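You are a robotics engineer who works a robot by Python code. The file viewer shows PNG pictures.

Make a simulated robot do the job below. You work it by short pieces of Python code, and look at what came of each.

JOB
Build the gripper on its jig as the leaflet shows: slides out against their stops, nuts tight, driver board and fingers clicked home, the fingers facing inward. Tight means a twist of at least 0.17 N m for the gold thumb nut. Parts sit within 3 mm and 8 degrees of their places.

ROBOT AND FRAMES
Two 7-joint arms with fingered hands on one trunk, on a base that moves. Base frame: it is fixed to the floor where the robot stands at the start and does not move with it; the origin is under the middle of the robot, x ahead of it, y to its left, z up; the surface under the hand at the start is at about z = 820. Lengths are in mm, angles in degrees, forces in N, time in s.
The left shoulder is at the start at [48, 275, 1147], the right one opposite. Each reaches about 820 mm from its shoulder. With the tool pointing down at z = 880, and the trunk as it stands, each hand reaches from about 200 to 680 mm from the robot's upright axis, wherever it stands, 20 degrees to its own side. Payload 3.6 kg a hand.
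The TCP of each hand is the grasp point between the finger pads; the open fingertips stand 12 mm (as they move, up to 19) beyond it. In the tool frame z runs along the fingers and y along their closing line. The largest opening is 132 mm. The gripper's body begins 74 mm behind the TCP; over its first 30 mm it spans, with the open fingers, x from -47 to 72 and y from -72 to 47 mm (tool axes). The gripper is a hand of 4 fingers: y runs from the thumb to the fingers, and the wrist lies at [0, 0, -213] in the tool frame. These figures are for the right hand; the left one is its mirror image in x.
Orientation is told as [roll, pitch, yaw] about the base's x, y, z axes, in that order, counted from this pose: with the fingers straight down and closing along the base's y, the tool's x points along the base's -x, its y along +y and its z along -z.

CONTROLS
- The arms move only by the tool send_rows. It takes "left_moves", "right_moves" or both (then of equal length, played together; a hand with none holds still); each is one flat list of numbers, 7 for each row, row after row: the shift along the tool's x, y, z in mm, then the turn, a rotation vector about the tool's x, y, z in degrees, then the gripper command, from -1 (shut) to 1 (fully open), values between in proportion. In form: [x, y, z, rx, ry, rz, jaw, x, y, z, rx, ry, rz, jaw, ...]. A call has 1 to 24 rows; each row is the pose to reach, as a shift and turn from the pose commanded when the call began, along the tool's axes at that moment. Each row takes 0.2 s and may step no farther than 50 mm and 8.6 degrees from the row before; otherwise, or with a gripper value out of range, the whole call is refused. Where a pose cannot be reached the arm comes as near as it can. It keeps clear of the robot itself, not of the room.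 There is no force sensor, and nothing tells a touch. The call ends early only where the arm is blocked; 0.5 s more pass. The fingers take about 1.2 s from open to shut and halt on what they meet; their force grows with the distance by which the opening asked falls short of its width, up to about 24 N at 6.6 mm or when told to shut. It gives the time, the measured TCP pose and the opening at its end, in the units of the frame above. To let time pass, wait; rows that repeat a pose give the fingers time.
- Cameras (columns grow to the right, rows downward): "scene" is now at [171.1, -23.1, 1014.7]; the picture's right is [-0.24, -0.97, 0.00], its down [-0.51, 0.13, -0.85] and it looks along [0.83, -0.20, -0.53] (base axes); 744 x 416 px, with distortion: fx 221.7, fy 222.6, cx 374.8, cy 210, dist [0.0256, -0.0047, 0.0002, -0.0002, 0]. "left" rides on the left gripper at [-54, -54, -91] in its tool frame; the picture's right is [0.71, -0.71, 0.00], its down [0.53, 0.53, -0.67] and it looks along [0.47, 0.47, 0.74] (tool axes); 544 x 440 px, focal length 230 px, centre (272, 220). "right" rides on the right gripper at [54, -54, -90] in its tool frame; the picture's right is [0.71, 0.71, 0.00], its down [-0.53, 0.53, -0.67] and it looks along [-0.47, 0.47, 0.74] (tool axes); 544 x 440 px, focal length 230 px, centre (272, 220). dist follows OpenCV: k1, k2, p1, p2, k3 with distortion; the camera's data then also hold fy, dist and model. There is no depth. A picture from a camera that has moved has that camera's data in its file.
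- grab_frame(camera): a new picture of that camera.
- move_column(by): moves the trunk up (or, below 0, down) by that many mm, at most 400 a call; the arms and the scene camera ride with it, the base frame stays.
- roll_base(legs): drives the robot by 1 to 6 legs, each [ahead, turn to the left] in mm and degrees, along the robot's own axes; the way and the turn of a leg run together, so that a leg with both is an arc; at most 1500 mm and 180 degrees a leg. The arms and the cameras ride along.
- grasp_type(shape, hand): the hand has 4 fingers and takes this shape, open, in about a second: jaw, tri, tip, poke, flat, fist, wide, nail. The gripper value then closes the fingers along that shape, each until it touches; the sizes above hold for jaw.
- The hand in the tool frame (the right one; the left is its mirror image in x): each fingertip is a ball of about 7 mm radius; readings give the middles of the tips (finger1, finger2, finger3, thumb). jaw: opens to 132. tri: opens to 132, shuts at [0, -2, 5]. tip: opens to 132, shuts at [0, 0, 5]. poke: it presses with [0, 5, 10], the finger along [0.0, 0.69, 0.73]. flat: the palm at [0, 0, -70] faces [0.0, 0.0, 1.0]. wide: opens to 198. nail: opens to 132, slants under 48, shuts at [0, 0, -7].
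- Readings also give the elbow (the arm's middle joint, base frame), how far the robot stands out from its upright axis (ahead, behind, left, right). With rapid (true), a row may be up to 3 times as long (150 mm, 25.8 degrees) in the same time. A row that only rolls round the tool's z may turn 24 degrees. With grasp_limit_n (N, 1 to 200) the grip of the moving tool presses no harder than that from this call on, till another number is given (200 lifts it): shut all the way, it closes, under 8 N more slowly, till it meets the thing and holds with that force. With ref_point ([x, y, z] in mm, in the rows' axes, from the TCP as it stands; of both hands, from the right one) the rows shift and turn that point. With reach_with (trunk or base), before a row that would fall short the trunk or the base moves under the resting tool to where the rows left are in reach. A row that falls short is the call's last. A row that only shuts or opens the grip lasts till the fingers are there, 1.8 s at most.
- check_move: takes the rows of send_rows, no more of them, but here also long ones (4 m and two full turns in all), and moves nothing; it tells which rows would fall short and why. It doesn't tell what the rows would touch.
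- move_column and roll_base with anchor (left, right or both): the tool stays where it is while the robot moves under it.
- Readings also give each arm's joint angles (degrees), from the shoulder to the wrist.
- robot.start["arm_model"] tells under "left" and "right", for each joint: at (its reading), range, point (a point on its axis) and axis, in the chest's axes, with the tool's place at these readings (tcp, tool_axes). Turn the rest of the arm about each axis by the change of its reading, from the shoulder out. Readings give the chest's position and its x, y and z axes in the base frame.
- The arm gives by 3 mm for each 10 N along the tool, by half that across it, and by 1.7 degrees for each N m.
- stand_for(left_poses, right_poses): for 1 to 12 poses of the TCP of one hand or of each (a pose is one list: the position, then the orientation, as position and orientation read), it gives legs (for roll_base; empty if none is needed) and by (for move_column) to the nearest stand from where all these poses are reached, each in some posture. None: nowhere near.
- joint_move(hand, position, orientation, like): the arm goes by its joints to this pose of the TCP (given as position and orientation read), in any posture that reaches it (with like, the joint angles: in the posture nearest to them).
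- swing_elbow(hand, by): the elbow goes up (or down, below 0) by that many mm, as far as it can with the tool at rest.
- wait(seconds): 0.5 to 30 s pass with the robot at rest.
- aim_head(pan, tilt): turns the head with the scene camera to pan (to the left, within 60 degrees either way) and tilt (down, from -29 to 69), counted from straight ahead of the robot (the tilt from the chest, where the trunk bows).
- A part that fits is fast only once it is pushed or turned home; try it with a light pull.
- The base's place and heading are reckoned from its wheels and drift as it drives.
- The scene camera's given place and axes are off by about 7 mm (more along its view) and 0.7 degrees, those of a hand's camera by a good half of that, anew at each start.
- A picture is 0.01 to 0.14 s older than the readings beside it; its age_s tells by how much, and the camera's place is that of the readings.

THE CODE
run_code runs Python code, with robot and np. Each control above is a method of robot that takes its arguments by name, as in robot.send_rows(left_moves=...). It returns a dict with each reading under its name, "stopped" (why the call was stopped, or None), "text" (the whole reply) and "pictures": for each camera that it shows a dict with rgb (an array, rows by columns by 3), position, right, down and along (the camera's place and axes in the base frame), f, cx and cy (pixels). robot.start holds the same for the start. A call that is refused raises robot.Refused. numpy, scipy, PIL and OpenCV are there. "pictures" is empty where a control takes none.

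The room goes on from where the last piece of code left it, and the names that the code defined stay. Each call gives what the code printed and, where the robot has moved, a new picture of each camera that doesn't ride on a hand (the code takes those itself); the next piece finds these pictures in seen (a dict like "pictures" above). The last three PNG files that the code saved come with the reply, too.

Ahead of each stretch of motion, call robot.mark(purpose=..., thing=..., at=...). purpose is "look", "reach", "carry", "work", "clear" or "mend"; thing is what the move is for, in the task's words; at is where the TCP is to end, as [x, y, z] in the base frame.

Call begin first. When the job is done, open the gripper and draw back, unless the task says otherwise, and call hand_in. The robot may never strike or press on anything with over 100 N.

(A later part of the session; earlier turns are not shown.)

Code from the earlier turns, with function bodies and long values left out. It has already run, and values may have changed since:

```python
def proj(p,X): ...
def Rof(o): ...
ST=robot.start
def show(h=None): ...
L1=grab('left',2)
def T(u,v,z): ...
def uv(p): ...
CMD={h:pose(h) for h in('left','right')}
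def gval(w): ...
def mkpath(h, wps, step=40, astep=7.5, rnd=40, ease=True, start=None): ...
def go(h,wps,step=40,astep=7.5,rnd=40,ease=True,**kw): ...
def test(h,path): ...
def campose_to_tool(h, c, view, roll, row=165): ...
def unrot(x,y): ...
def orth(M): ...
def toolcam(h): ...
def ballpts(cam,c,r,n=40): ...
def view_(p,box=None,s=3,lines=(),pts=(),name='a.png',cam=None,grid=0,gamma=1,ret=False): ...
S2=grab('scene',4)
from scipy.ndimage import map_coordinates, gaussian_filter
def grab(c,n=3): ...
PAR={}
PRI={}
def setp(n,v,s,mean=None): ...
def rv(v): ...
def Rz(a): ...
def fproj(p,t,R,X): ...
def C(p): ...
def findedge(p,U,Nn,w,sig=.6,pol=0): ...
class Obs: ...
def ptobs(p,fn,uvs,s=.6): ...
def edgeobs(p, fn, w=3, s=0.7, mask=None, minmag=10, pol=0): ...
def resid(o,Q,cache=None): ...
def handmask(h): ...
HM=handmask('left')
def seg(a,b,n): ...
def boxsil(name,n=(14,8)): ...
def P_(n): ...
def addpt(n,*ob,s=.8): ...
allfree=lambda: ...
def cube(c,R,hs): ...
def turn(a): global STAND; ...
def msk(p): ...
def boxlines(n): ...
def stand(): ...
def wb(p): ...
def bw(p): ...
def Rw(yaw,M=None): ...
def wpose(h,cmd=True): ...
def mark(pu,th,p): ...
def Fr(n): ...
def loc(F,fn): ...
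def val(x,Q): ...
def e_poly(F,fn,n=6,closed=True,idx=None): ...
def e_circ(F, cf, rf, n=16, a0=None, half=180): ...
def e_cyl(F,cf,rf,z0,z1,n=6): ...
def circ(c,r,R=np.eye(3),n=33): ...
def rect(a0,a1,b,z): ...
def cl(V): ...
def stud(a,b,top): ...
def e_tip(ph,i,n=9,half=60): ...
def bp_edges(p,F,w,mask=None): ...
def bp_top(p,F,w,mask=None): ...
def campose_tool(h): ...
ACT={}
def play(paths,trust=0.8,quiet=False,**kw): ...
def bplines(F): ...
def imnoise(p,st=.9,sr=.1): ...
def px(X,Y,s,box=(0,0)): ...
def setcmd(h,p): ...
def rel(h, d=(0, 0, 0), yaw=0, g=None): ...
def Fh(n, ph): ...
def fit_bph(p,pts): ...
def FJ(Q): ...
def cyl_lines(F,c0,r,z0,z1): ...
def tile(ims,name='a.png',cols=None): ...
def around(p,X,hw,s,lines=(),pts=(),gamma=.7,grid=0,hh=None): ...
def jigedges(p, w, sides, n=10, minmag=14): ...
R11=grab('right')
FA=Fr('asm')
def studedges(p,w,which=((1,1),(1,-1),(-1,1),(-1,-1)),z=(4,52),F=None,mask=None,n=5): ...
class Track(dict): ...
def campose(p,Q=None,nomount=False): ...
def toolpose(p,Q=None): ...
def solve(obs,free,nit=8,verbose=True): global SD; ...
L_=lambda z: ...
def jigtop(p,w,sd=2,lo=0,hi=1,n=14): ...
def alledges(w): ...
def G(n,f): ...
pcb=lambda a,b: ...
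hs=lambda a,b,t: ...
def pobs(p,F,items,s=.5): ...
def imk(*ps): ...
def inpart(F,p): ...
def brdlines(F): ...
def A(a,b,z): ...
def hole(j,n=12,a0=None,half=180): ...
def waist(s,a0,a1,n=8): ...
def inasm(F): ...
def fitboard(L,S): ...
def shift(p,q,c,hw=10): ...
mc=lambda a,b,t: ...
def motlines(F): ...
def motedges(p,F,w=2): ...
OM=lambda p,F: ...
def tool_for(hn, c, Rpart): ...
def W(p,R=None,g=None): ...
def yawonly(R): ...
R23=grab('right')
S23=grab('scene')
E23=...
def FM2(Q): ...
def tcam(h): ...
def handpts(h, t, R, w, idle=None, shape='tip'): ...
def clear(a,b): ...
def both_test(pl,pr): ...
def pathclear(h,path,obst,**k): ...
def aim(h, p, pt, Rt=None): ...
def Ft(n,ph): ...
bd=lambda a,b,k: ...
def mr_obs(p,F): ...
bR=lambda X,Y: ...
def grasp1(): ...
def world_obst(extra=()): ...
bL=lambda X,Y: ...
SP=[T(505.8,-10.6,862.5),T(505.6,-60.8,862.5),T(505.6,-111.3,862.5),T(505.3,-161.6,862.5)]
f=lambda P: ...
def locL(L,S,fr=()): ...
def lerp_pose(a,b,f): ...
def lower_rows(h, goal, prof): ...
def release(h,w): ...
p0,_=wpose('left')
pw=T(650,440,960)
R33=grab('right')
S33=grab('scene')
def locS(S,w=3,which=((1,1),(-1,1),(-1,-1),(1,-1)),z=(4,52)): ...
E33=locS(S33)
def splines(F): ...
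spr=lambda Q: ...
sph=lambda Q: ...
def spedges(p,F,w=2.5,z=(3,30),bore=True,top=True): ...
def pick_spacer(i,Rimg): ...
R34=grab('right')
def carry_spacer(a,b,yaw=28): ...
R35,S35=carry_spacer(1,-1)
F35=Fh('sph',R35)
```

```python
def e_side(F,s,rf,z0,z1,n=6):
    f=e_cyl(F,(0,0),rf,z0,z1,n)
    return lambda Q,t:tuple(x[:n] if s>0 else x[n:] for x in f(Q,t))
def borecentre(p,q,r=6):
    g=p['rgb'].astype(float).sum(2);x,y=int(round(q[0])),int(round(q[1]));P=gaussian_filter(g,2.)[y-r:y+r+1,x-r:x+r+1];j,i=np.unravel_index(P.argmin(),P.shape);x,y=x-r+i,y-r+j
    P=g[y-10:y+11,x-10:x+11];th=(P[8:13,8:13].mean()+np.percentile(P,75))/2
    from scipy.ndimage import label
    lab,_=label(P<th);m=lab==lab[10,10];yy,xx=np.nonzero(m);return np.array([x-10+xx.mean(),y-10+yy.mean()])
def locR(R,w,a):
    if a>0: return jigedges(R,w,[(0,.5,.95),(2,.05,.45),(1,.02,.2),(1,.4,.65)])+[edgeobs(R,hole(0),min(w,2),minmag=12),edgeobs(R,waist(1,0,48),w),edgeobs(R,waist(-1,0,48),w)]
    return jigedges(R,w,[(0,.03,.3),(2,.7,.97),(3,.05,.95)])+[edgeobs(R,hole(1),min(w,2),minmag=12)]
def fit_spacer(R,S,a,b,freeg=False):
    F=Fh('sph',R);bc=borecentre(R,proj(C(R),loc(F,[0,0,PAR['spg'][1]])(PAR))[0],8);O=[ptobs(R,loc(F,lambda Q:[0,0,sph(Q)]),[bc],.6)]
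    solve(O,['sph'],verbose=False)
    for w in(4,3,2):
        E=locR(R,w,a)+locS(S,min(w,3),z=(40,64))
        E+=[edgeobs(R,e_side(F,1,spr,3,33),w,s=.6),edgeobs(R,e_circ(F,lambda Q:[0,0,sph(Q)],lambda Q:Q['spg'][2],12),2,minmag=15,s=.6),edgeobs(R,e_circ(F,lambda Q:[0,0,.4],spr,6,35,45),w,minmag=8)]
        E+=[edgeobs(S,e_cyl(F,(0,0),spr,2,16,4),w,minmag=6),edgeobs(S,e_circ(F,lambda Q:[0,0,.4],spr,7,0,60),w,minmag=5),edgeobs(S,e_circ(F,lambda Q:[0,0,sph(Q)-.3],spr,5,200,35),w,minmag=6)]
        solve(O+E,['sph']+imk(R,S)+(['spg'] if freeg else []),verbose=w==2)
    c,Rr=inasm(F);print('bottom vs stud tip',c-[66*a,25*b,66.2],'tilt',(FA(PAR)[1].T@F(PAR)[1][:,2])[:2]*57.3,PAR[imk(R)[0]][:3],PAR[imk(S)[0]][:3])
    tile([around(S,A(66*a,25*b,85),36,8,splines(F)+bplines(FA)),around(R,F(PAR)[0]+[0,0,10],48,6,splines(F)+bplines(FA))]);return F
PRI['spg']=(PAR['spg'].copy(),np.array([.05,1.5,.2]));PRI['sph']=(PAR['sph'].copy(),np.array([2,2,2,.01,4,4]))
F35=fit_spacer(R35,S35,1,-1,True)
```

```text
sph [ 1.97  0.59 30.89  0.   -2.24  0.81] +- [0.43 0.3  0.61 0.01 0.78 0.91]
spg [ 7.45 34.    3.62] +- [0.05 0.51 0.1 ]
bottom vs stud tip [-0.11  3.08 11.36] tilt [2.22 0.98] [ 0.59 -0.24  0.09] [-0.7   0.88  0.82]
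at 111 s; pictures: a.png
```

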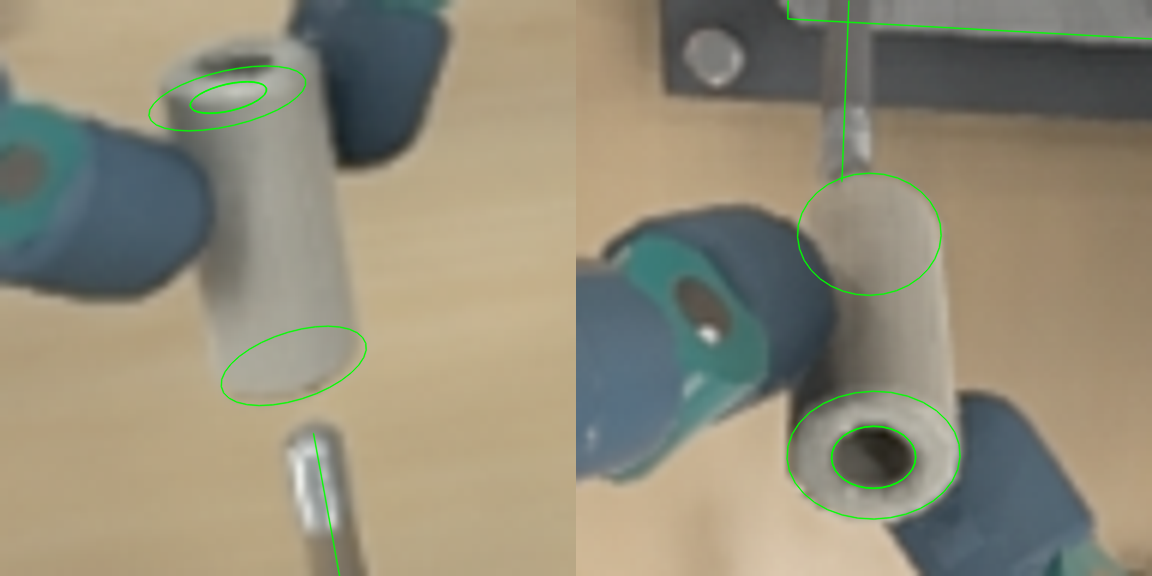

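```python
def darkspot(p,q,r=5,hw=(6,3)):
    g=p['rgb'].astype(float).sum(2);x,y=int(round(q[0])),int(round(q[1]));D=gaussian_filter(g,(.8,1.8))-gaussian_filter(g,(2.2,3.5));P=D[y-r:y+r+1,x-r:x+r+1];j,i=np.unravel_index(P.argmin(),P.shape);x,y=x-r+i,y-r+j
    P=g[y-hw[1]:y+hw[1]+1,x-hw[0]:x+hw[0]+1];w=np.maximum((P.min()+np.percentile(P,70))/2-P,0);yy,xx=np.mgrid[y-hw[1]:y+hw[1]+1,x-hw[0]:x+hw[0]+1];return np.array([(w*xx).sum(),(w*yy).sum()])/w.sum()
def fit_spacer(R,S,a,b,freeg=False):
    F=Fh('sph',R);PAR['sph']=PRI['sph'][0].copy();top=loc(F,lambda Q:[0,0,sph(Q)])
    solve(locS(S,3,z=(40,64)),imk(S));solve(locR(R,4,a),imk(R))
    O=[ptobs(R,top,[borecentre(R,proj(C(R),top(PAR))[0],8)],.6)];solve(O,['sph'],verbose=False)
    O+=[ptobs(S,top,[darkspot(S,proj(C(S),top(PAR))[0],4)],.6)];solve(O,['sph'],verbose=False)
    for w in(3,2,1.5):
        E=locR(R,w,a)+locS(S,w,z=(40,64))
        E+=[edgeobs(R,e_side(F,1,spr,3,33),w+1,s=.6),edgeobs(R,e_circ(F,lambda Q:[0,0,sph(Q)],lambda Q:Q['spg'][2],12),2,minmag=15,s=.6),edgeobs(R,e_circ(F,lambda Q:[0,0,.4],spr,6,35,45),w,minmag=8)]
        E+=[edgeobs(S,e_cyl(F,(0,0),spr,2,16,4),w,minmag=6),edgeobs(S,e_circ(F,lambda Q:[0,0,.4],spr,7,0,60),w,minmag=5)]
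        solve(O+E,['sph']+imk(R,S)+(['spg'] if freeg else []),verbose=w==1.5)
    c,Rr=inasm(F);print('bottom vs stud tip',c-[66*a,25*b,66.2],'tilt',(FA(PAR)[1].T@F(PAR)[1][:,2])[:2]*57.3,PAR[imk(R)[0]][:3],PAR[imk(S)[0]][:3],[resid(o,PAR).round(1) for o in O])
    tile([around(S,A(66*a,25*b,88),36,7,splines(F)+bplines(FA)),around(R,F(PAR)[0]+[0,0,10],42,6,splines(F)+bplines(FA))]);return F
PAR['spg']=np.array([7.45,37.5,3.65]);PRI['spg']=(PAR['spg'].copy(),np.array([.05,1.,.2]));PRI['sph']=(np.array([1,.5,33,0,0,0.]),np.array([2,2,2,.01,4,4]))
F35=fit_spacer(R35,S35,1,-1,True)
```

```text
sph [ 1.77  1.02 31.31  0.    0.73 -1.75] +- [0.42 0.29 0.59 0.01 0.56 0.72]
spg [ 7.44 36.82  3.47] +- [0.05 0.5  0.09]
bottom vs stud tip [ 0.39  3.24 11.22] tilt [-1.6   0.46] [ 0.68 -0.04  0.47] [-0.39  0.72  0.21] [array([-0.1,  0.2]), array([0.4, 0.3])]
at 111 s; pictures: a.png
```

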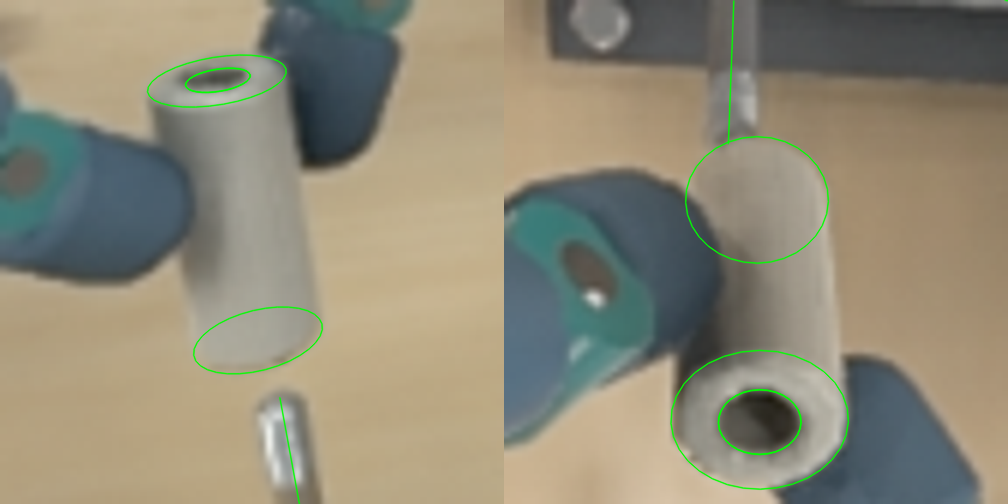

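```python
def upright(F): R=F(PAR)[1];return Rz(np.degrees(np.arctan2(R[1,0],R[0,0])))
goal=aim('right',R35,*tool_for('sph',A(66,-24.7,66.2),upright(F35)))
play({'right':lower_rows('right',goal,((.7,7.5),(1,4),(1,1.5),(1,-1.5),(1,-5),(1,-10)))},trust=0)
R36=grab('right');S36=grab('scene');imnoise(R36);imnoise(S36);F36=Fh('sph',R36)
tile([around(S36,A(66,-25,75),36,7,splines(F36)+bplines(FA)),around(R36,F36(PAR)[0]+[0,0,10],42,6,splines(F36)+bplines(FA))])
```

```text
right t 112.2 uvz [581.  251.9 927.4] eul [-0.6  1.7 28.2] err(uvz) cam [0.4 0.7 0.3] read [-0.1  0.1  2.2] [0.1 0.2 0.1] w 12.1 q [ 89  14 -70  90 -93  94 130]
at 112 s; pictures: scene, a.png
```

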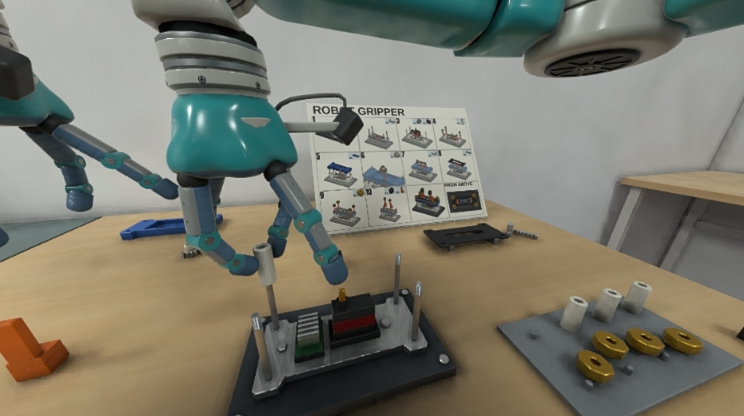

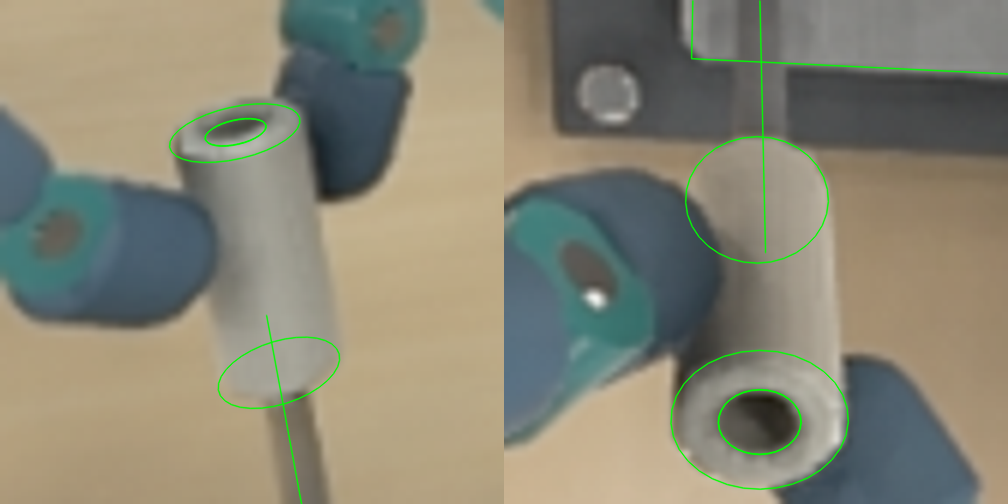

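```python
def finish_spacer(dz,nxt):
    play({'right':mkpath('right',[rel('right',[0,0,-dz])],step=14)},trust=0)
    p0,_=wpose('right');release('right',30)
    mark('clear','spacer',wb(nxt[0]))
    up=np.r_[p0[:2],938]
    go('right',[W(up),W(up*.35+nxt[0]*.65+[0,0,25],Rof([0,0,28])),W(nxt[0],nxt[1],gval(32))],rnd=22)
def prespacer(i): return PAR['sp%d'%i][:3]+[0,0,72],Rof([0,0,28])
def look_spacer(i):
    R=grab('right');imnoise(R);F=Fr('sp%d'%i);top=loc(F,lambda Q:[0,0,sph(Q)]);O=[ptobs(R,top,[borecentre(R,proj(C(R),top(PAR))[0],6)],.5)]
    solve(O,imk(R))
    for w in(3,2): solve(O+[edgeobs(R,boxsil('tray'),w,mask=HM,minmag=14)]+spedges(R,F,w),imk(R))
    print(PAR[imk(R)[0]]);return R
finish_spacer(54.5,prespacer(1))
R37=look_spacer(1)
tile([around(R37,PAR['sp1'][:3]+[0,0,20],40,6,splines(Fr('sp1')))])
```

```text
right t 113.9 uvz [580.7 251.5 872.4] eul [-0.6  1.7 28.2] err(uvz) cam [ 0.1  0.3 -0.1] read [1.2 0.  0.4] [0.1 0.2 0.2] w 12.2 q [ 84  13 -75  88 -98  90 129]
opened to 30.5 t 115.4
right t 118.1 uvz [505.1 -60.  896.5] eul [-0.  -0.2 28.2] err(uvz) cam [-0.7  0.4  0.3] read [-0.3  0.4  0.1] [ 0.1 -0.2  0.2] w 32.0 q [ 63  74 -63 136 -96  85 113]
[ 0.85 -0.41 -0.85 -0.08 -0.03 -0.01]
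at 118 s; pictures: scene, a.png
```

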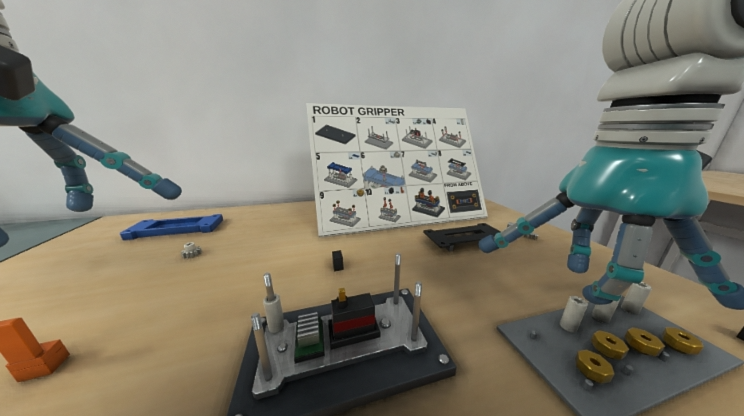

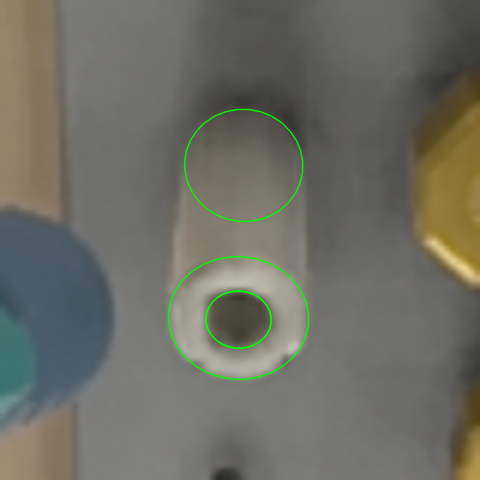

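```python
pick_spacer(1,R37)
R38,S38=carry_spacer(1,1)
F38=fit_spacer(R38,S38,1,1)
```

```text
right t 120.4 uvz [506.  -59.6 857.7] eul [ 0.  -0.1 28. ] err(uvz) cam [ 0.6  0.9 -0.5] read [ 1.   0.3 -0.1] [ 0.  -0.2  0.2] w 10.0 q [  58   72  -66  135 -102   83  113]
right t 123.0 uvz [528.7 250.8 948.9] eul [ 0.1  0.  28. ] err(uvz) cam [0.8 0.2 0.5] read [ 0.8 -0.2 -0.3] [0.1 0.  0. ] w 10.3 q [ 92  17 -69 102 -90  94 141]
sph [ 1.72  0.59 31.29 -0.   -0.18 -1.15] +- [0.39 0.25 0.51 0.01 0.44 0.56]
bottom vs stud tip [-0.73  0.8  10.93] tilt [-0.73  0.81] [ 0.02 -0.03 -0.88] [-0.27  0.63  0.3 ] [array([-0.1,  0.2]), array([0.9, 0.3])]
at 123 s; pictures: scene, a.png
```

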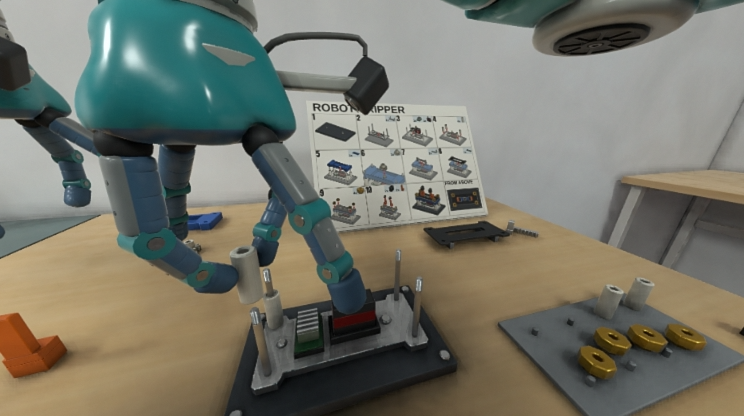

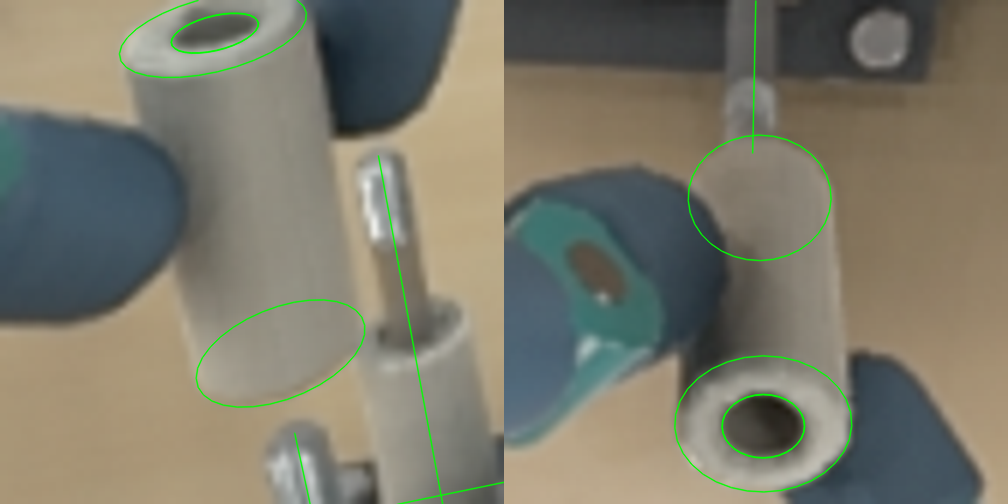

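```python
def feed_spacer(R,F,a,b):
    goal=aim('right',R,*tool_for('sph',A(66*a,25*b,66.2),upright(F)))
    play({'right':lower_rows('right',goal,((.7,7.5),(1,4),(1,1.5),(1,-1.5),(1,-5),(1,-11),(1,-22),(1,-36),(1,-50),(1,-60),(1,-64.5)))},trust=0)
    e=(ACT['right'][0][2]+ST['right_position'][2])/2-CMD['right'][0][2];print('z lag',e);return e
def leave_spacer(nxt):
    p0,_=wpose('right');release('right',30)
    mark('clear','spacer',wb(nxt[0]))
    up=np.r_[p0[:2],938]
    go('right',[W(up),W(up*.3+nxt[0]*.7+[0,0,28],nxt[1]),W(nxt[0],nxt[1],gval(32))],rnd=22)
e=feed_spacer(R38,F38,1,1)
S=grab('scene',1);tile([around(S,A(66,25,35),50,5,bplines(FA))])
```

```text
right t 125.5 uvz [531.  251.2 872.7] eul [-0.1  0.9 28. ] err(uvz) cam [ 1.7 -0.6 -0.3] read [ 1.8 -0.3  0.9] [-0.1 -0.3  0. ] w 10.3 q [ 85  14 -76 100 -97  89 140]
z lag 0.25923782640381887
at 126 s; pictures: scene, a.png
```

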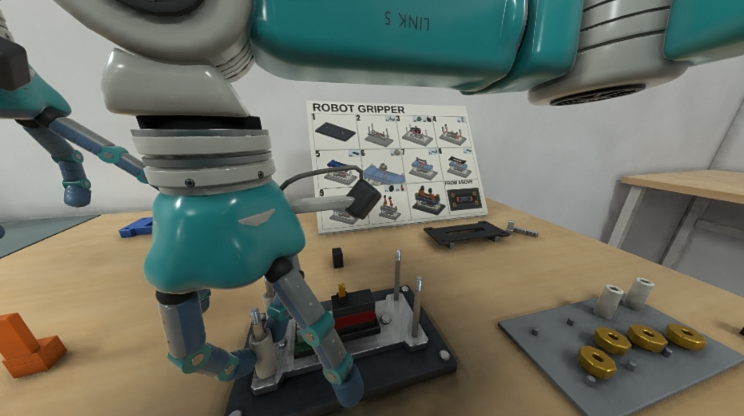

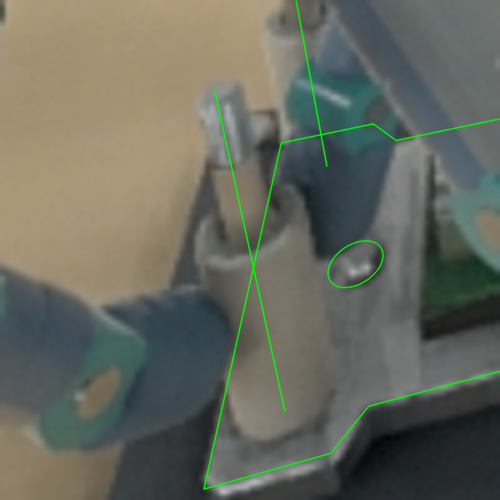

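```python
EXTRA=[np.r_[A(a,b,33),1] for a in np.arange(-29,10,4) for b in(-9,0,9)]+[np.r_[A(0,0,z),4] for z in(42,49)]+[np.r_[A(a,b,19),1] for a in(25,33,41) for b in(-11,0,11)]+[np.r_[T(429,120,z),14] for z in(835,855,875)]
for a,b in((-1,-1),(-1,1)):
    ob=np.array([o for o in world_obst(EXTRA) if np.linalg.norm(o[:2]-A(66*a,25*b,0)[:2])>1]);print(clear(handpts('right',A(66*a,25*b,32),Rof([0,0,28]),30),ob))
leave_spacer(prespacer(2))
R39=look_spacer(2)
pick_spacer(2,R39)
R40,S40=carry_spacer(-1,-1)
F40=fit_spacer(R40,S40,-1,-1)
```

```text
(np.float64(9.6), array([555., 138., 883.]))
(np.float64(4.7), array([575., 172., 877.]))
opened to 29.4 t 126.9
right t 129.8 uvz [ 505.9 -110.5  896.2] eul [ 0.1 -0.  28. ] err(uvz) cam [ 0.5 -0.2  0.2] read [ 0.9 -0.1 -0.9] [0.1 0.  0. ] w 31.2 q [ 60  84 -62 135 -92  81 103]
[ 0.12  0.89 -1.64 -0.01 -0.02 -0.04]
right t 132.4 uvz [ 506.7 -110.8  859. ] eul [-0.  -0.  27.9] err(uvz) cam [1.4 0.3 0.3] read [1.4 0.9 0.2] [ 0.  -0.  -0.2] w 11.4 q [ 56  82 -65 134 -99  78 103]
right t 134.7 uvz [578.  117.4 948.9] eul [ 0.   0.1 28. ] err(uvz) cam [ 0.3 -1.1  0.5] read [ 1.4 -0.4  1.8] [-0.   0.1  0. ] w 11.3 q [ 83  39 -67 112 -90  95 127]
sph [ 1.61  0.48 32.55 -0.    1.65 -1.99] +- [0.39 0.31 0.67 0.01 0.51 0.63]
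bottom vs stud tip [-1.02  1.3  11.59] tilt [-2.57 -0.01] [0.25 0.87 0.95] [-0.28  0.78  0.32] [array([-0. ,  0.1]), array([-1.9,  3.2])]
at 135 s; pictures: scene, a.png
```

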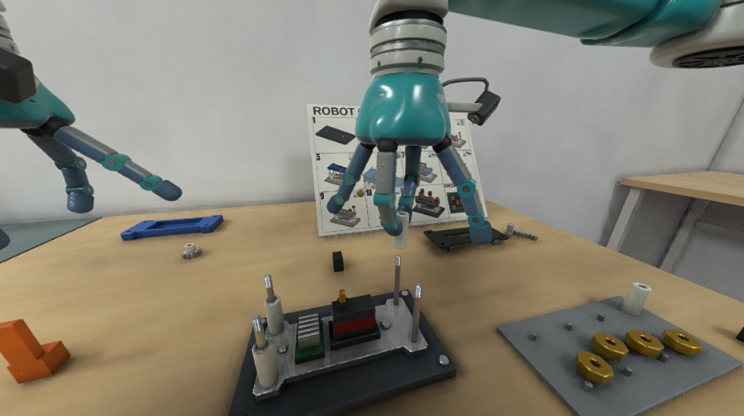

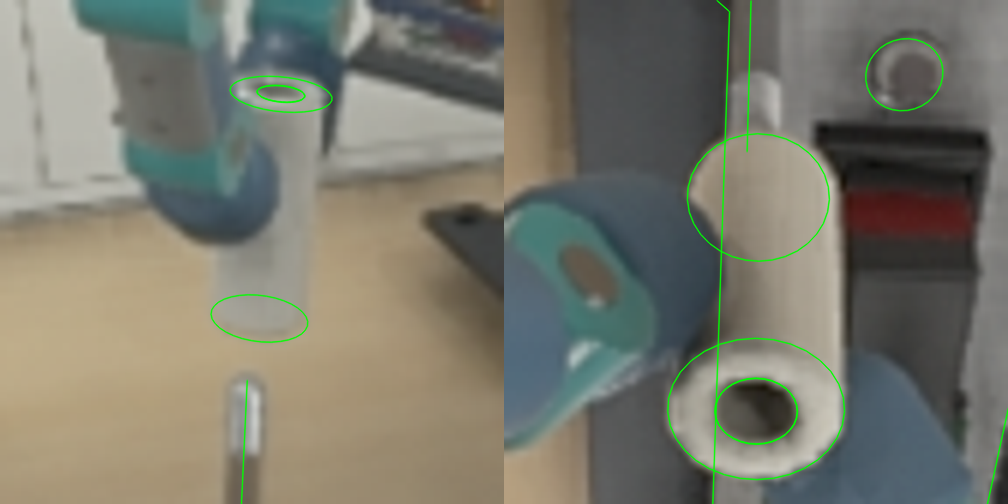

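```python
_locR=locR
def locR(R,w,a): return _locR(R,w,a)+studedges(R,w,((a,1),(a,-1)),z=(20,56),n=7)
PRI['asm']=(PAR['asm'].copy(),np.array([.5,.5,.3,.5]))
E=locR(R40,3,-1)+locS(S40,3,z=(40,64));solve(E,imk(R40,S40)+['asm'])
F40=fit_spacer(R40,S40,-1,-1)
```

```text
asm [582.24 -15.65 839.7   69.88] +- [0.32 0.24 0.29 0.25]
sph [ 2.38  0.23 32.24 -0.    1.56 -1.1 ] +- [0.36 0.29 0.58 0.01 0.49 0.64]
bottom vs stud tip [-1.21  0.83 11.39] tilt [-1.84 -0.53] [0.84 1.14 0.55] [-0.45  0.74  0.41] [array([-0. ,  0.1]), array([-2.4,  3.2])]
at 135 s; pictures: a.png
```

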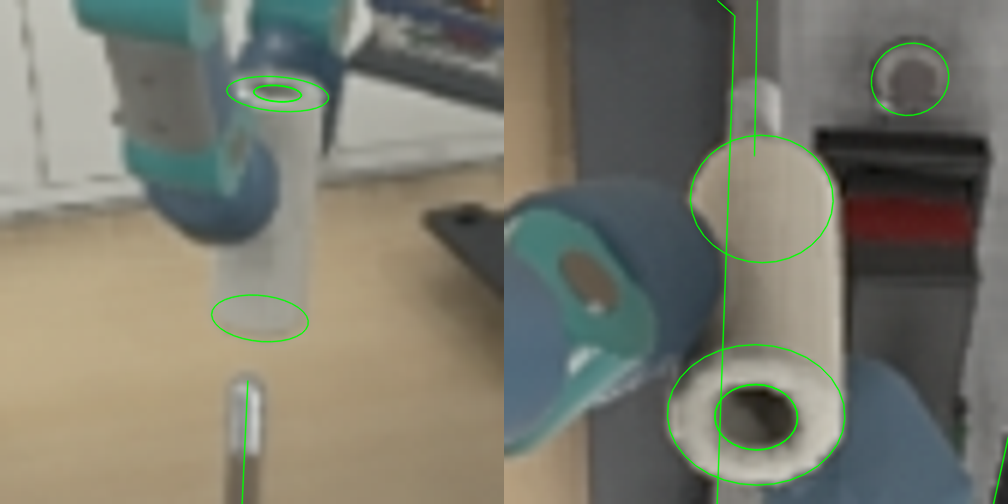

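```python
PAR['sph'][4:]*=.6
e=feed_spacer(R40,F40,-1,-1)
assert e<2.5
leave_spacer(prespacer(3))
R41=look_spacer(3)
pick_spacer(3,R41)
R42,S42=carry_spacer(-1,1)
F42=fit_spacer(R42,S42,-1,1)
```

```text
right t 137.3 uvz [579.2 121.1 872. ] eul [-1.   0.3 28. ] err(uvz) cam [ 0.7  1.  -0.7] read [ 1.   1.8 -0. ] [ 0.1 -0.3 -0. ] w 11.1 q [  77   36  -73  110 -100   90  127]
z lag -0.38606561199196676
opened to 30.6 t 138.8
right t 141.3 uvz [ 506.  -160.1  894.2] eul [-0.  -0.3 28.1] err(uvz) cam [ 0.7  0.4 -1.5] read [ 1.7 -0.8 -1.1] [ 0.1 -0.3  0.1] w 31.9 q [ 54  92 -61 132 -92  77  91]
[ 0.64 -0.22  0.25 -0.01 -0.01 -0.02]
right t 144.0 uvz [ 505.7 -160.6  856.8] eul [-0.1 -0.1 28.1] err(uvz) cam [ 1.5  0.2 -1.1] read [ 1.6  1.3 -1. ] [ 0.1 -0.4  0.1] w 10.2 q [ 50  89 -63 130 -98  73  93]
right t 146.4 uvz [526.9 120.5 948.9] eul [-0. -0. 28.] err(uvz) cam [-0.4  2.   0.4] read [0.8 0.2 0.3] [ 0. -0.  0.] w 9.4 q [ 83  40 -67 122 -90  94 137]
sph [ 1.57 -0.29 30.77 -0.   -0.44 -1.64] +- [0.42 0.34 0.5  0.01 0.58 0.65]
bottom vs stud tip [-0.68  0.58 12.31] tilt [-0.89  1.45] [ 0.14 -1.4   0.12] [-0.45  0.63  0.39] [array([-0.3,  0. ]), array([ 0. , -0.2])]
at 146 s; pictures: scene, a.png
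```

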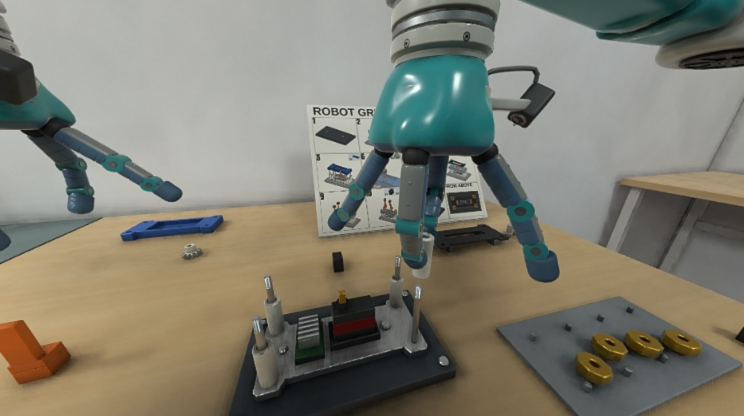

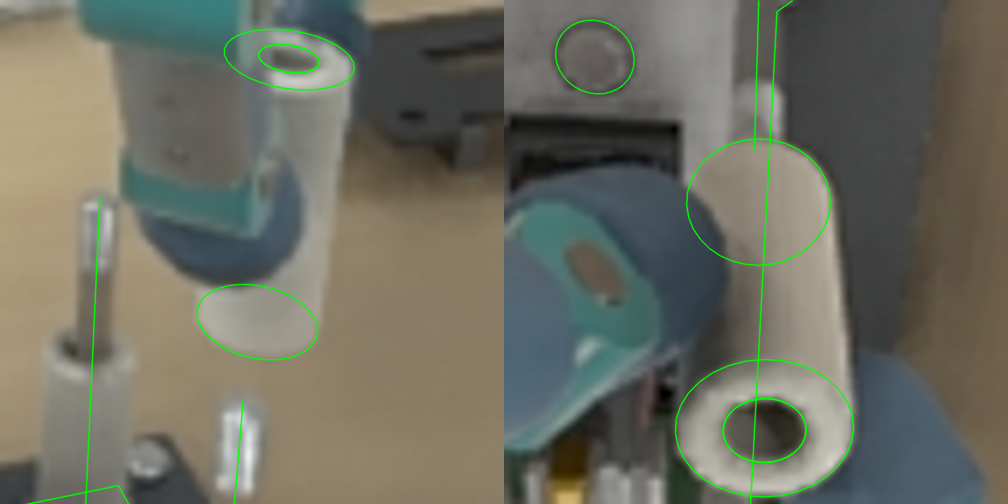

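```python
e=feed_spacer(R42,F42,-1,1)
assert e<2.5
p0,_=wpose('right');release('right',30);pw=T(545,-50,975)
mark('clear','spacer',wb(pw))
go('right',[W(np.r_[p0[:2],938]),W(pw,Rof([0,0,25]),gval(70))],rnd=22)
S43=grab('scene');R43=grab('right');imnoise(S43);imnoise(R43)
E43=locS(S43,3,z=(40,64));solve(E43,imk(S43))
SPL=[l for a in(1,-1) for b in(1,-1) for l in cyl_lines(FA,(66*a,25*b),7.45,0,37)]
tile([view_(S43,(225,245,465,410),5,SPL,cam=C(S43),ret=True)])
mark('reach','blue housing',wb(T(937,489,835)))
turn(-20)
```

```text
right t 148.9 uvz [530.1 120.  871.1] eul [ 0.5  1.4 28. ] err(uvz) cam [ 1.4 -0.2 -0.6] read [ 0.9  0.7 -0.3] [ 0.2 -0.2  0. ] w 9.4 q [  76   37  -74  119 -100   90  134]
z lag -0.4433673877323372
opened to 27.8 t 150.4
right t 152.3 uvz [545.2 -49.2 974.8] eul [ 0.2  0.  24.8] err(uvz) cam [ 0.2  0.8 -0.2] read [ 0.  -0.1  1.2] [ 0.2  0.1 -0.2] w 67.7 q [ 75  72 -59 128 -82  93 113]
[277.3, 160.8, -44.2] 154.0
at 154 s; pictures: scene, a.png
```

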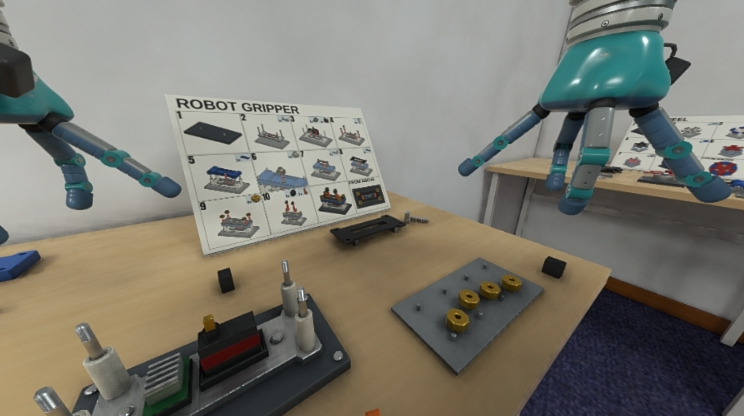

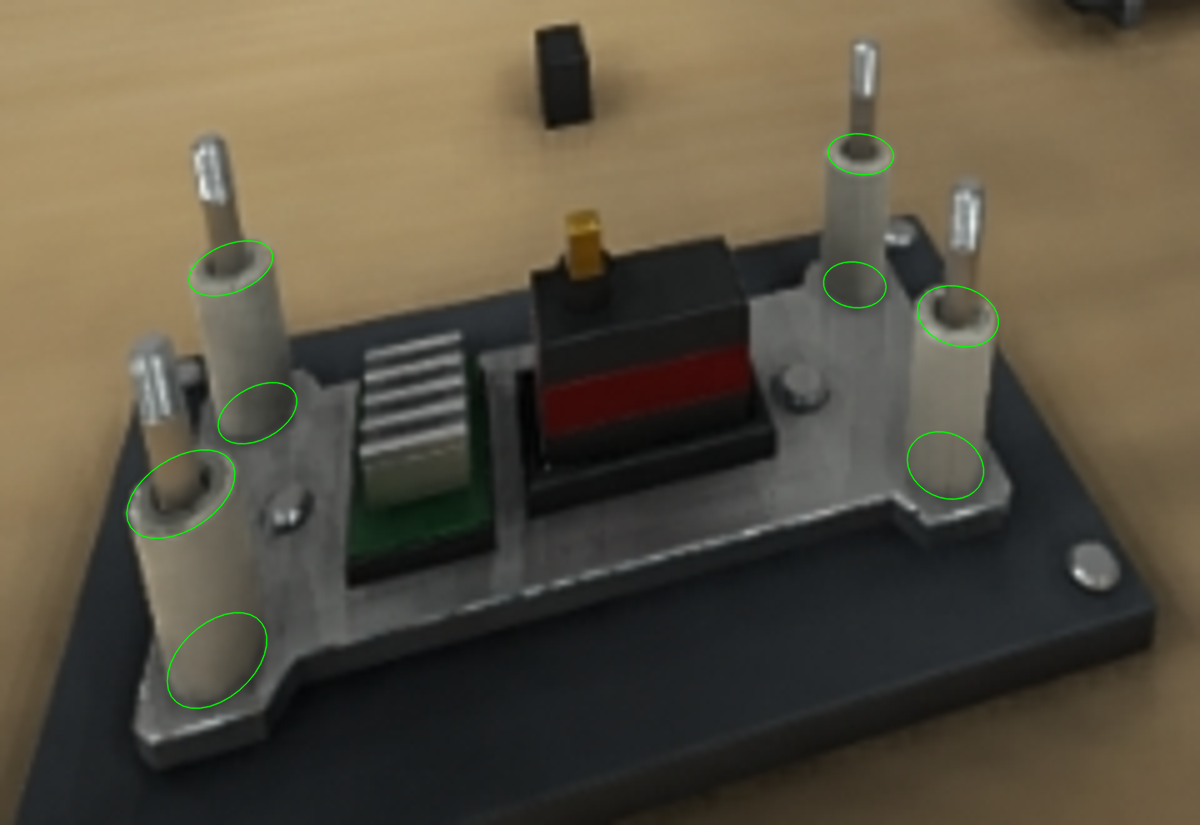

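```python
S44=grab('scene');imnoise(S44)
O=[ptobs(S44,P_('sFR'),[(338.5,355)],1.5),ptobs(S44,loc(FA,stud(-1,-1,1)),[(285,262.5)],1.),ptobs(S44,loc(FA,stud(1,-1,1)),[(82,327)],1.5)]
solve(O,['stand4'])
for w in(3,2): solve(O+studedges(S44,w,((-1,-1),(-1,1),(1,-1)),z=(40,64))+jigedges(S44,w,[(3,0,.5),(2,.6,1),(0,.6,.9)])+[edgeobs(S44,boxsil('tray'),w,minmag=14)],['stand4']+imk(S44),verbose=w==2)
h1,h2,h3=[PAR['p_bh%d'%i] for i in(1,2,3)];bcn=(h2+h3)/2;byaw=np.degrees(np.arctan2(*(h3-h1)[1::-1]));print(uv(bcn),byaw,np.linalg.norm(h3-h1),np.linalg.norm(h2-h1))
setp('blu',[bcn[0],bcn[1],835.5,byaw],[4,4,2,3]);FU=Fr('blu')
pg=np.r_[bcn[:2],833.5]
path=mkpath('left',[W(pg+T(-40,-10,85),Rof([0,0,byaw-180]),gval(76)),W(pg+[0,0,48],None,gval(76))],rnd=40)
t=test('left',path+[W(pg,Rof([0,0,byaw-180]),0)]);print(t)
if 'every' in t:
    mark('reach','blue housing',wb(pg));play({'left':path})
    L45=grab('left');imnoise(L45)
    view_(L45,(100,0,440,300),4,[circ(FU(PAR)[0]+FU(PAR)[1]@[66*a,25*b,0],3.5) for a in(1,-1) for b in(1,-1)],cam=C(L45),grid=10)
```

```text
stand4 [1.01 0.74 0.  ] +- [1.05 0.6  0.4 ]
stand4 [-0.53  0.07  0.12] +- [0.92 0.93 0.11]
[937.17 493.95 836.1 ] 68.85034553201518 130.03862860927006 49.425887046388546
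every row is in reach
left t 156.3 uvz [937.1 495.  881.8] eul [  -0.1    0.  -111.3] err(uvz) cam [-0.1  1.1  0.3] read [1.2 2.1 0.4] [ 0.1  0.1 -0.1] w 75.2 q [  69   61  -63   46  -92   86 -158]
at 156 s; pictures: scene, a.png
```

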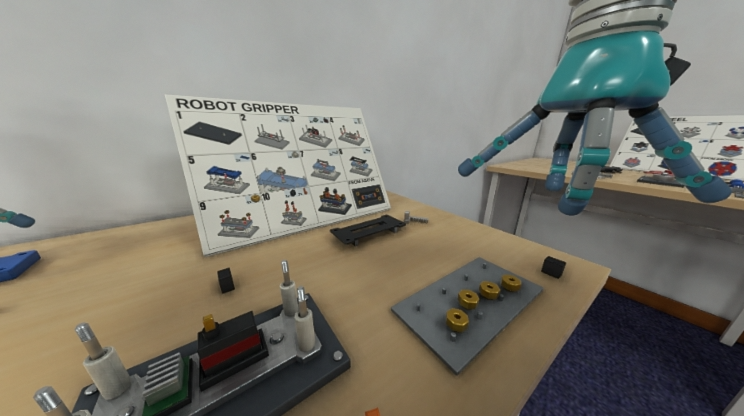

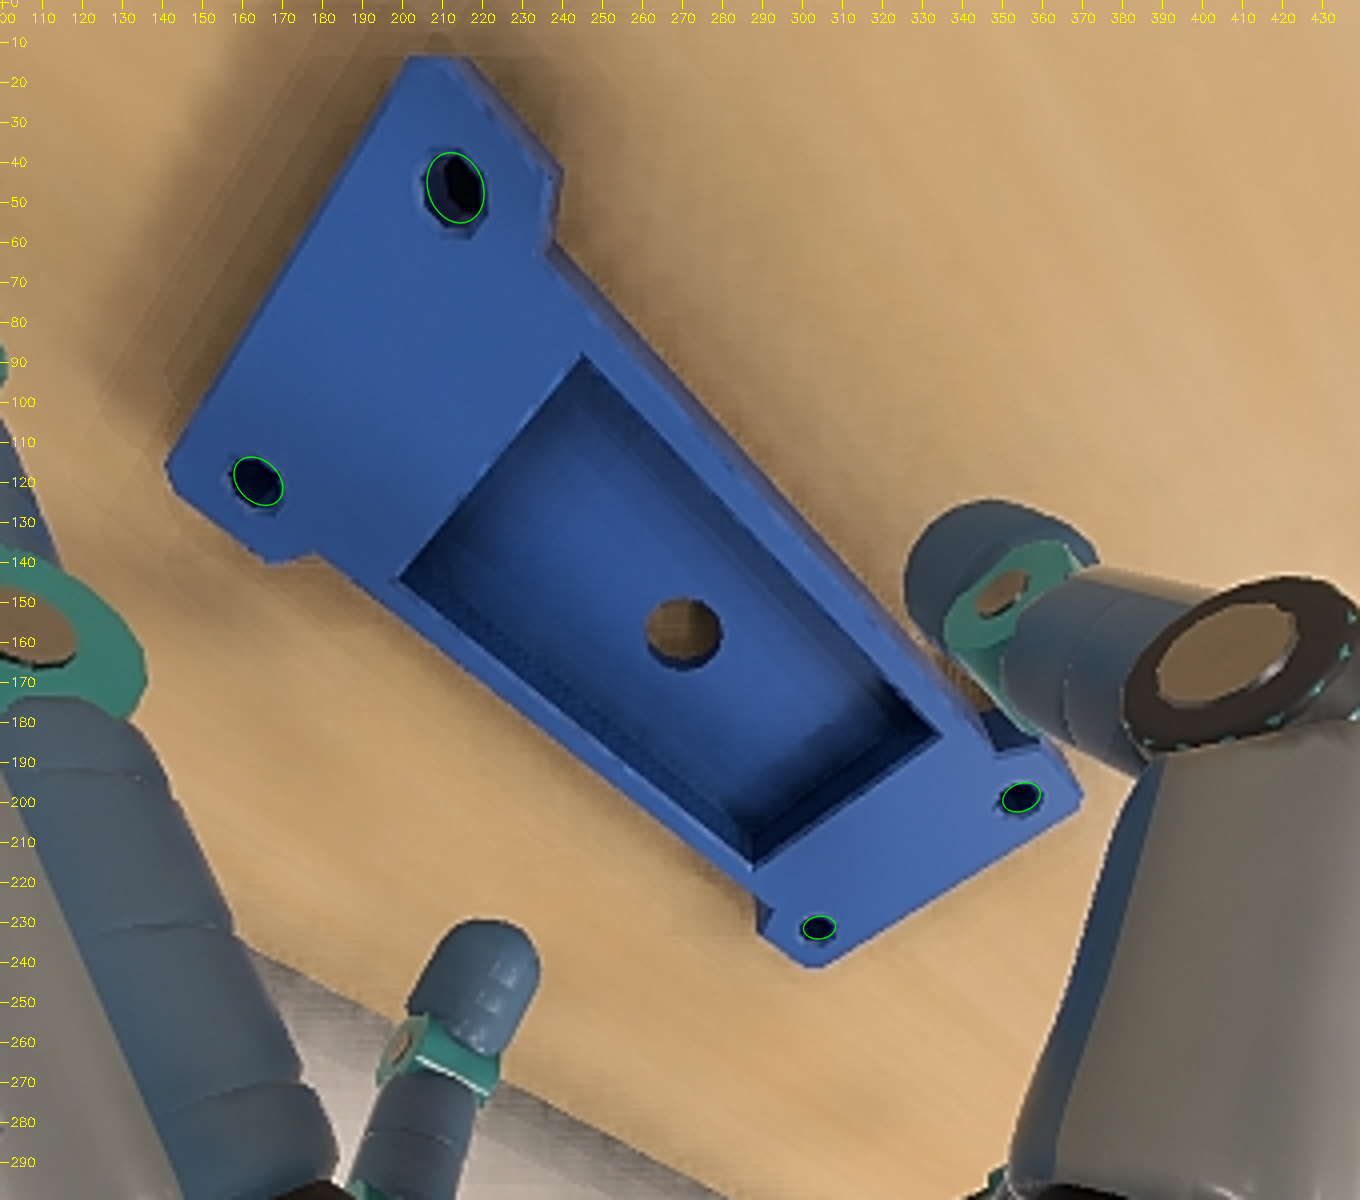

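```python
b=(100,0);setp('blg',[40,23,11,15.5,3.7,6.5],[4,4,3,1,.5,1.5])
pk=lambda a,b_,z=0:G('blg',lambda l,w,d,h,r,rc:[a*l,b_*w,-d*z])
def blu_obs(p,F,b=b):
    return pobs(p,F,[(k,px(*q,4,b)) for k,q in[([-66,25,0],(454,192)),([-66,-25,0],(256,483)),([66,25,0],(1018,799)),([66,-25,0],(818,929)),(pk(-1,1),(583,352)),(pk(-1,-1),(397,579)),(pk(1,1),(941,735)),(pk(1,-1),(752,869)),(pk(0,0,1),(684,635))]],.5)
BO=blu_obs(L45,FU)
for p,d in ((S2,{(-66,-25):(123,167.3),(-66,25):(113.3,176.5),(66,-25):(22,178.5)}),(L1,{(-66,-25):(28.7,96),(-66,25):(66.3,114.5),(66,-25):(31.3,161),(66,25):(62.5,174)})): BO+=pobs(p,FU,[([k[0],k[1],0],q) for k,q in d.items()],.6)
BO+=pobs(L1,FU,[(pk(0,0,1),(51.5,136.5))],.6)
solve(BO,['blu','blg']+imk(L45));print([resid(o,PAR).round(1) for o in BO],PAR[imk(L45)[0]],inpart(FU,L45))
c,Rb=FU(PAR);g=np.r_[c[:2],833.0];pc,Rc=aim('left',L45,g,Rof([0,0,PAR['blu'][3]-180]))
path=mkpath('left',[(pc+[0,0,22],Rc,gval(74)),(pc,None,gval(70))],step=16,rnd=8)
play({'left':path+[(pc,Rc,-1)]},grasp_limit_n=14,trust=0)
mark('carry','blue housing',wb(A(0,0,52)))
play({'left':[rel('left',T(-.4*z,0,z)) for z in(4,12,24,34)]},trust=0)
print(ST['left_fingertips'])
L46=grab('left');imnoise(L46);setp('blh',[0,0,-2.5,180,0,0],[3,3,3,3,4,4])
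def blulines(F):
    l,w,d,h,r,rc=PAR['blg'];c,R=F(PAR);return [circ(c+R@[66*a,25*b,0],4,R) for a in(1,-1) for b in(1,-1)]+[loc(F,cl(rect(-l,l,w,z)))(PAR) for z in(0,-d)]+[circ(c+R@[0,0,-d],rc,R)]
view_(L46,(60,0,440,330),3.5,blulines(Fh('blh',L46)),cam=C(L46),grid=20,gamma=.8)
```

```text
blu [1049.8   143.75  835.94   68.72] +- [0.54 0.39 0.5  0.14]
blg [43.04 22.97  9.9  15.5   3.7   6.5 ] +- [0.2  0.19 0.7  1.   0.5  1.5 ]
[array([-0. , -0.1]), array([0.1, 0.1]), array([0.1, 0.2]), array([-0.3,  0.1]), array([-0. ,  0.2]), array([-0.5,  0.1]), array([ 0.1, -0.3]), array([ 0.3, -0.3]), array([ 0.3, -0.1]), array([1.9, 0.1]), array([-0.2,  0.3]), array([0.6, 0.2]), array([-0.2, -0.2]), array([-0.1,  0.2]), array([-0.2,  0.1]), array([0. , 0.2]), array([0. , 0.7])] [-0.26  0.24  0.26  0.    0.01  0.02] (array([ 1.04,  0.61, 46.14]), array([  -0.12,    0.03, -179.96]))
left t 159.1 uvz [937.8 495.  833. ] eul [  -0.1    0.2 -111.1] err(uvz) cam [-0.   1.7  0.5] read [-1.4  0.7  0.3] [0.2 0.1 0.1] w 51.1 q [  65   58  -64   43  -92   81 -160]
left t 161.1 uvz [925.  492.9 867.9] eul [  -0.1    0.1 -111.1] err(uvz) cam [ 0.8 -0.4  1.4] read [ 0.2 -0.1  1.7] [0.2 0.1 0.1] w 50.9 q [  66   63  -63   53  -91   84 -154]
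[[-83.3, 0.0, -1.2], [0.3, 31.7, 5.1], [82.3, -0.3, -0.9], [-0.1, -30.4, 4.9]]
at 161 s; pictures: scene, a.png
```

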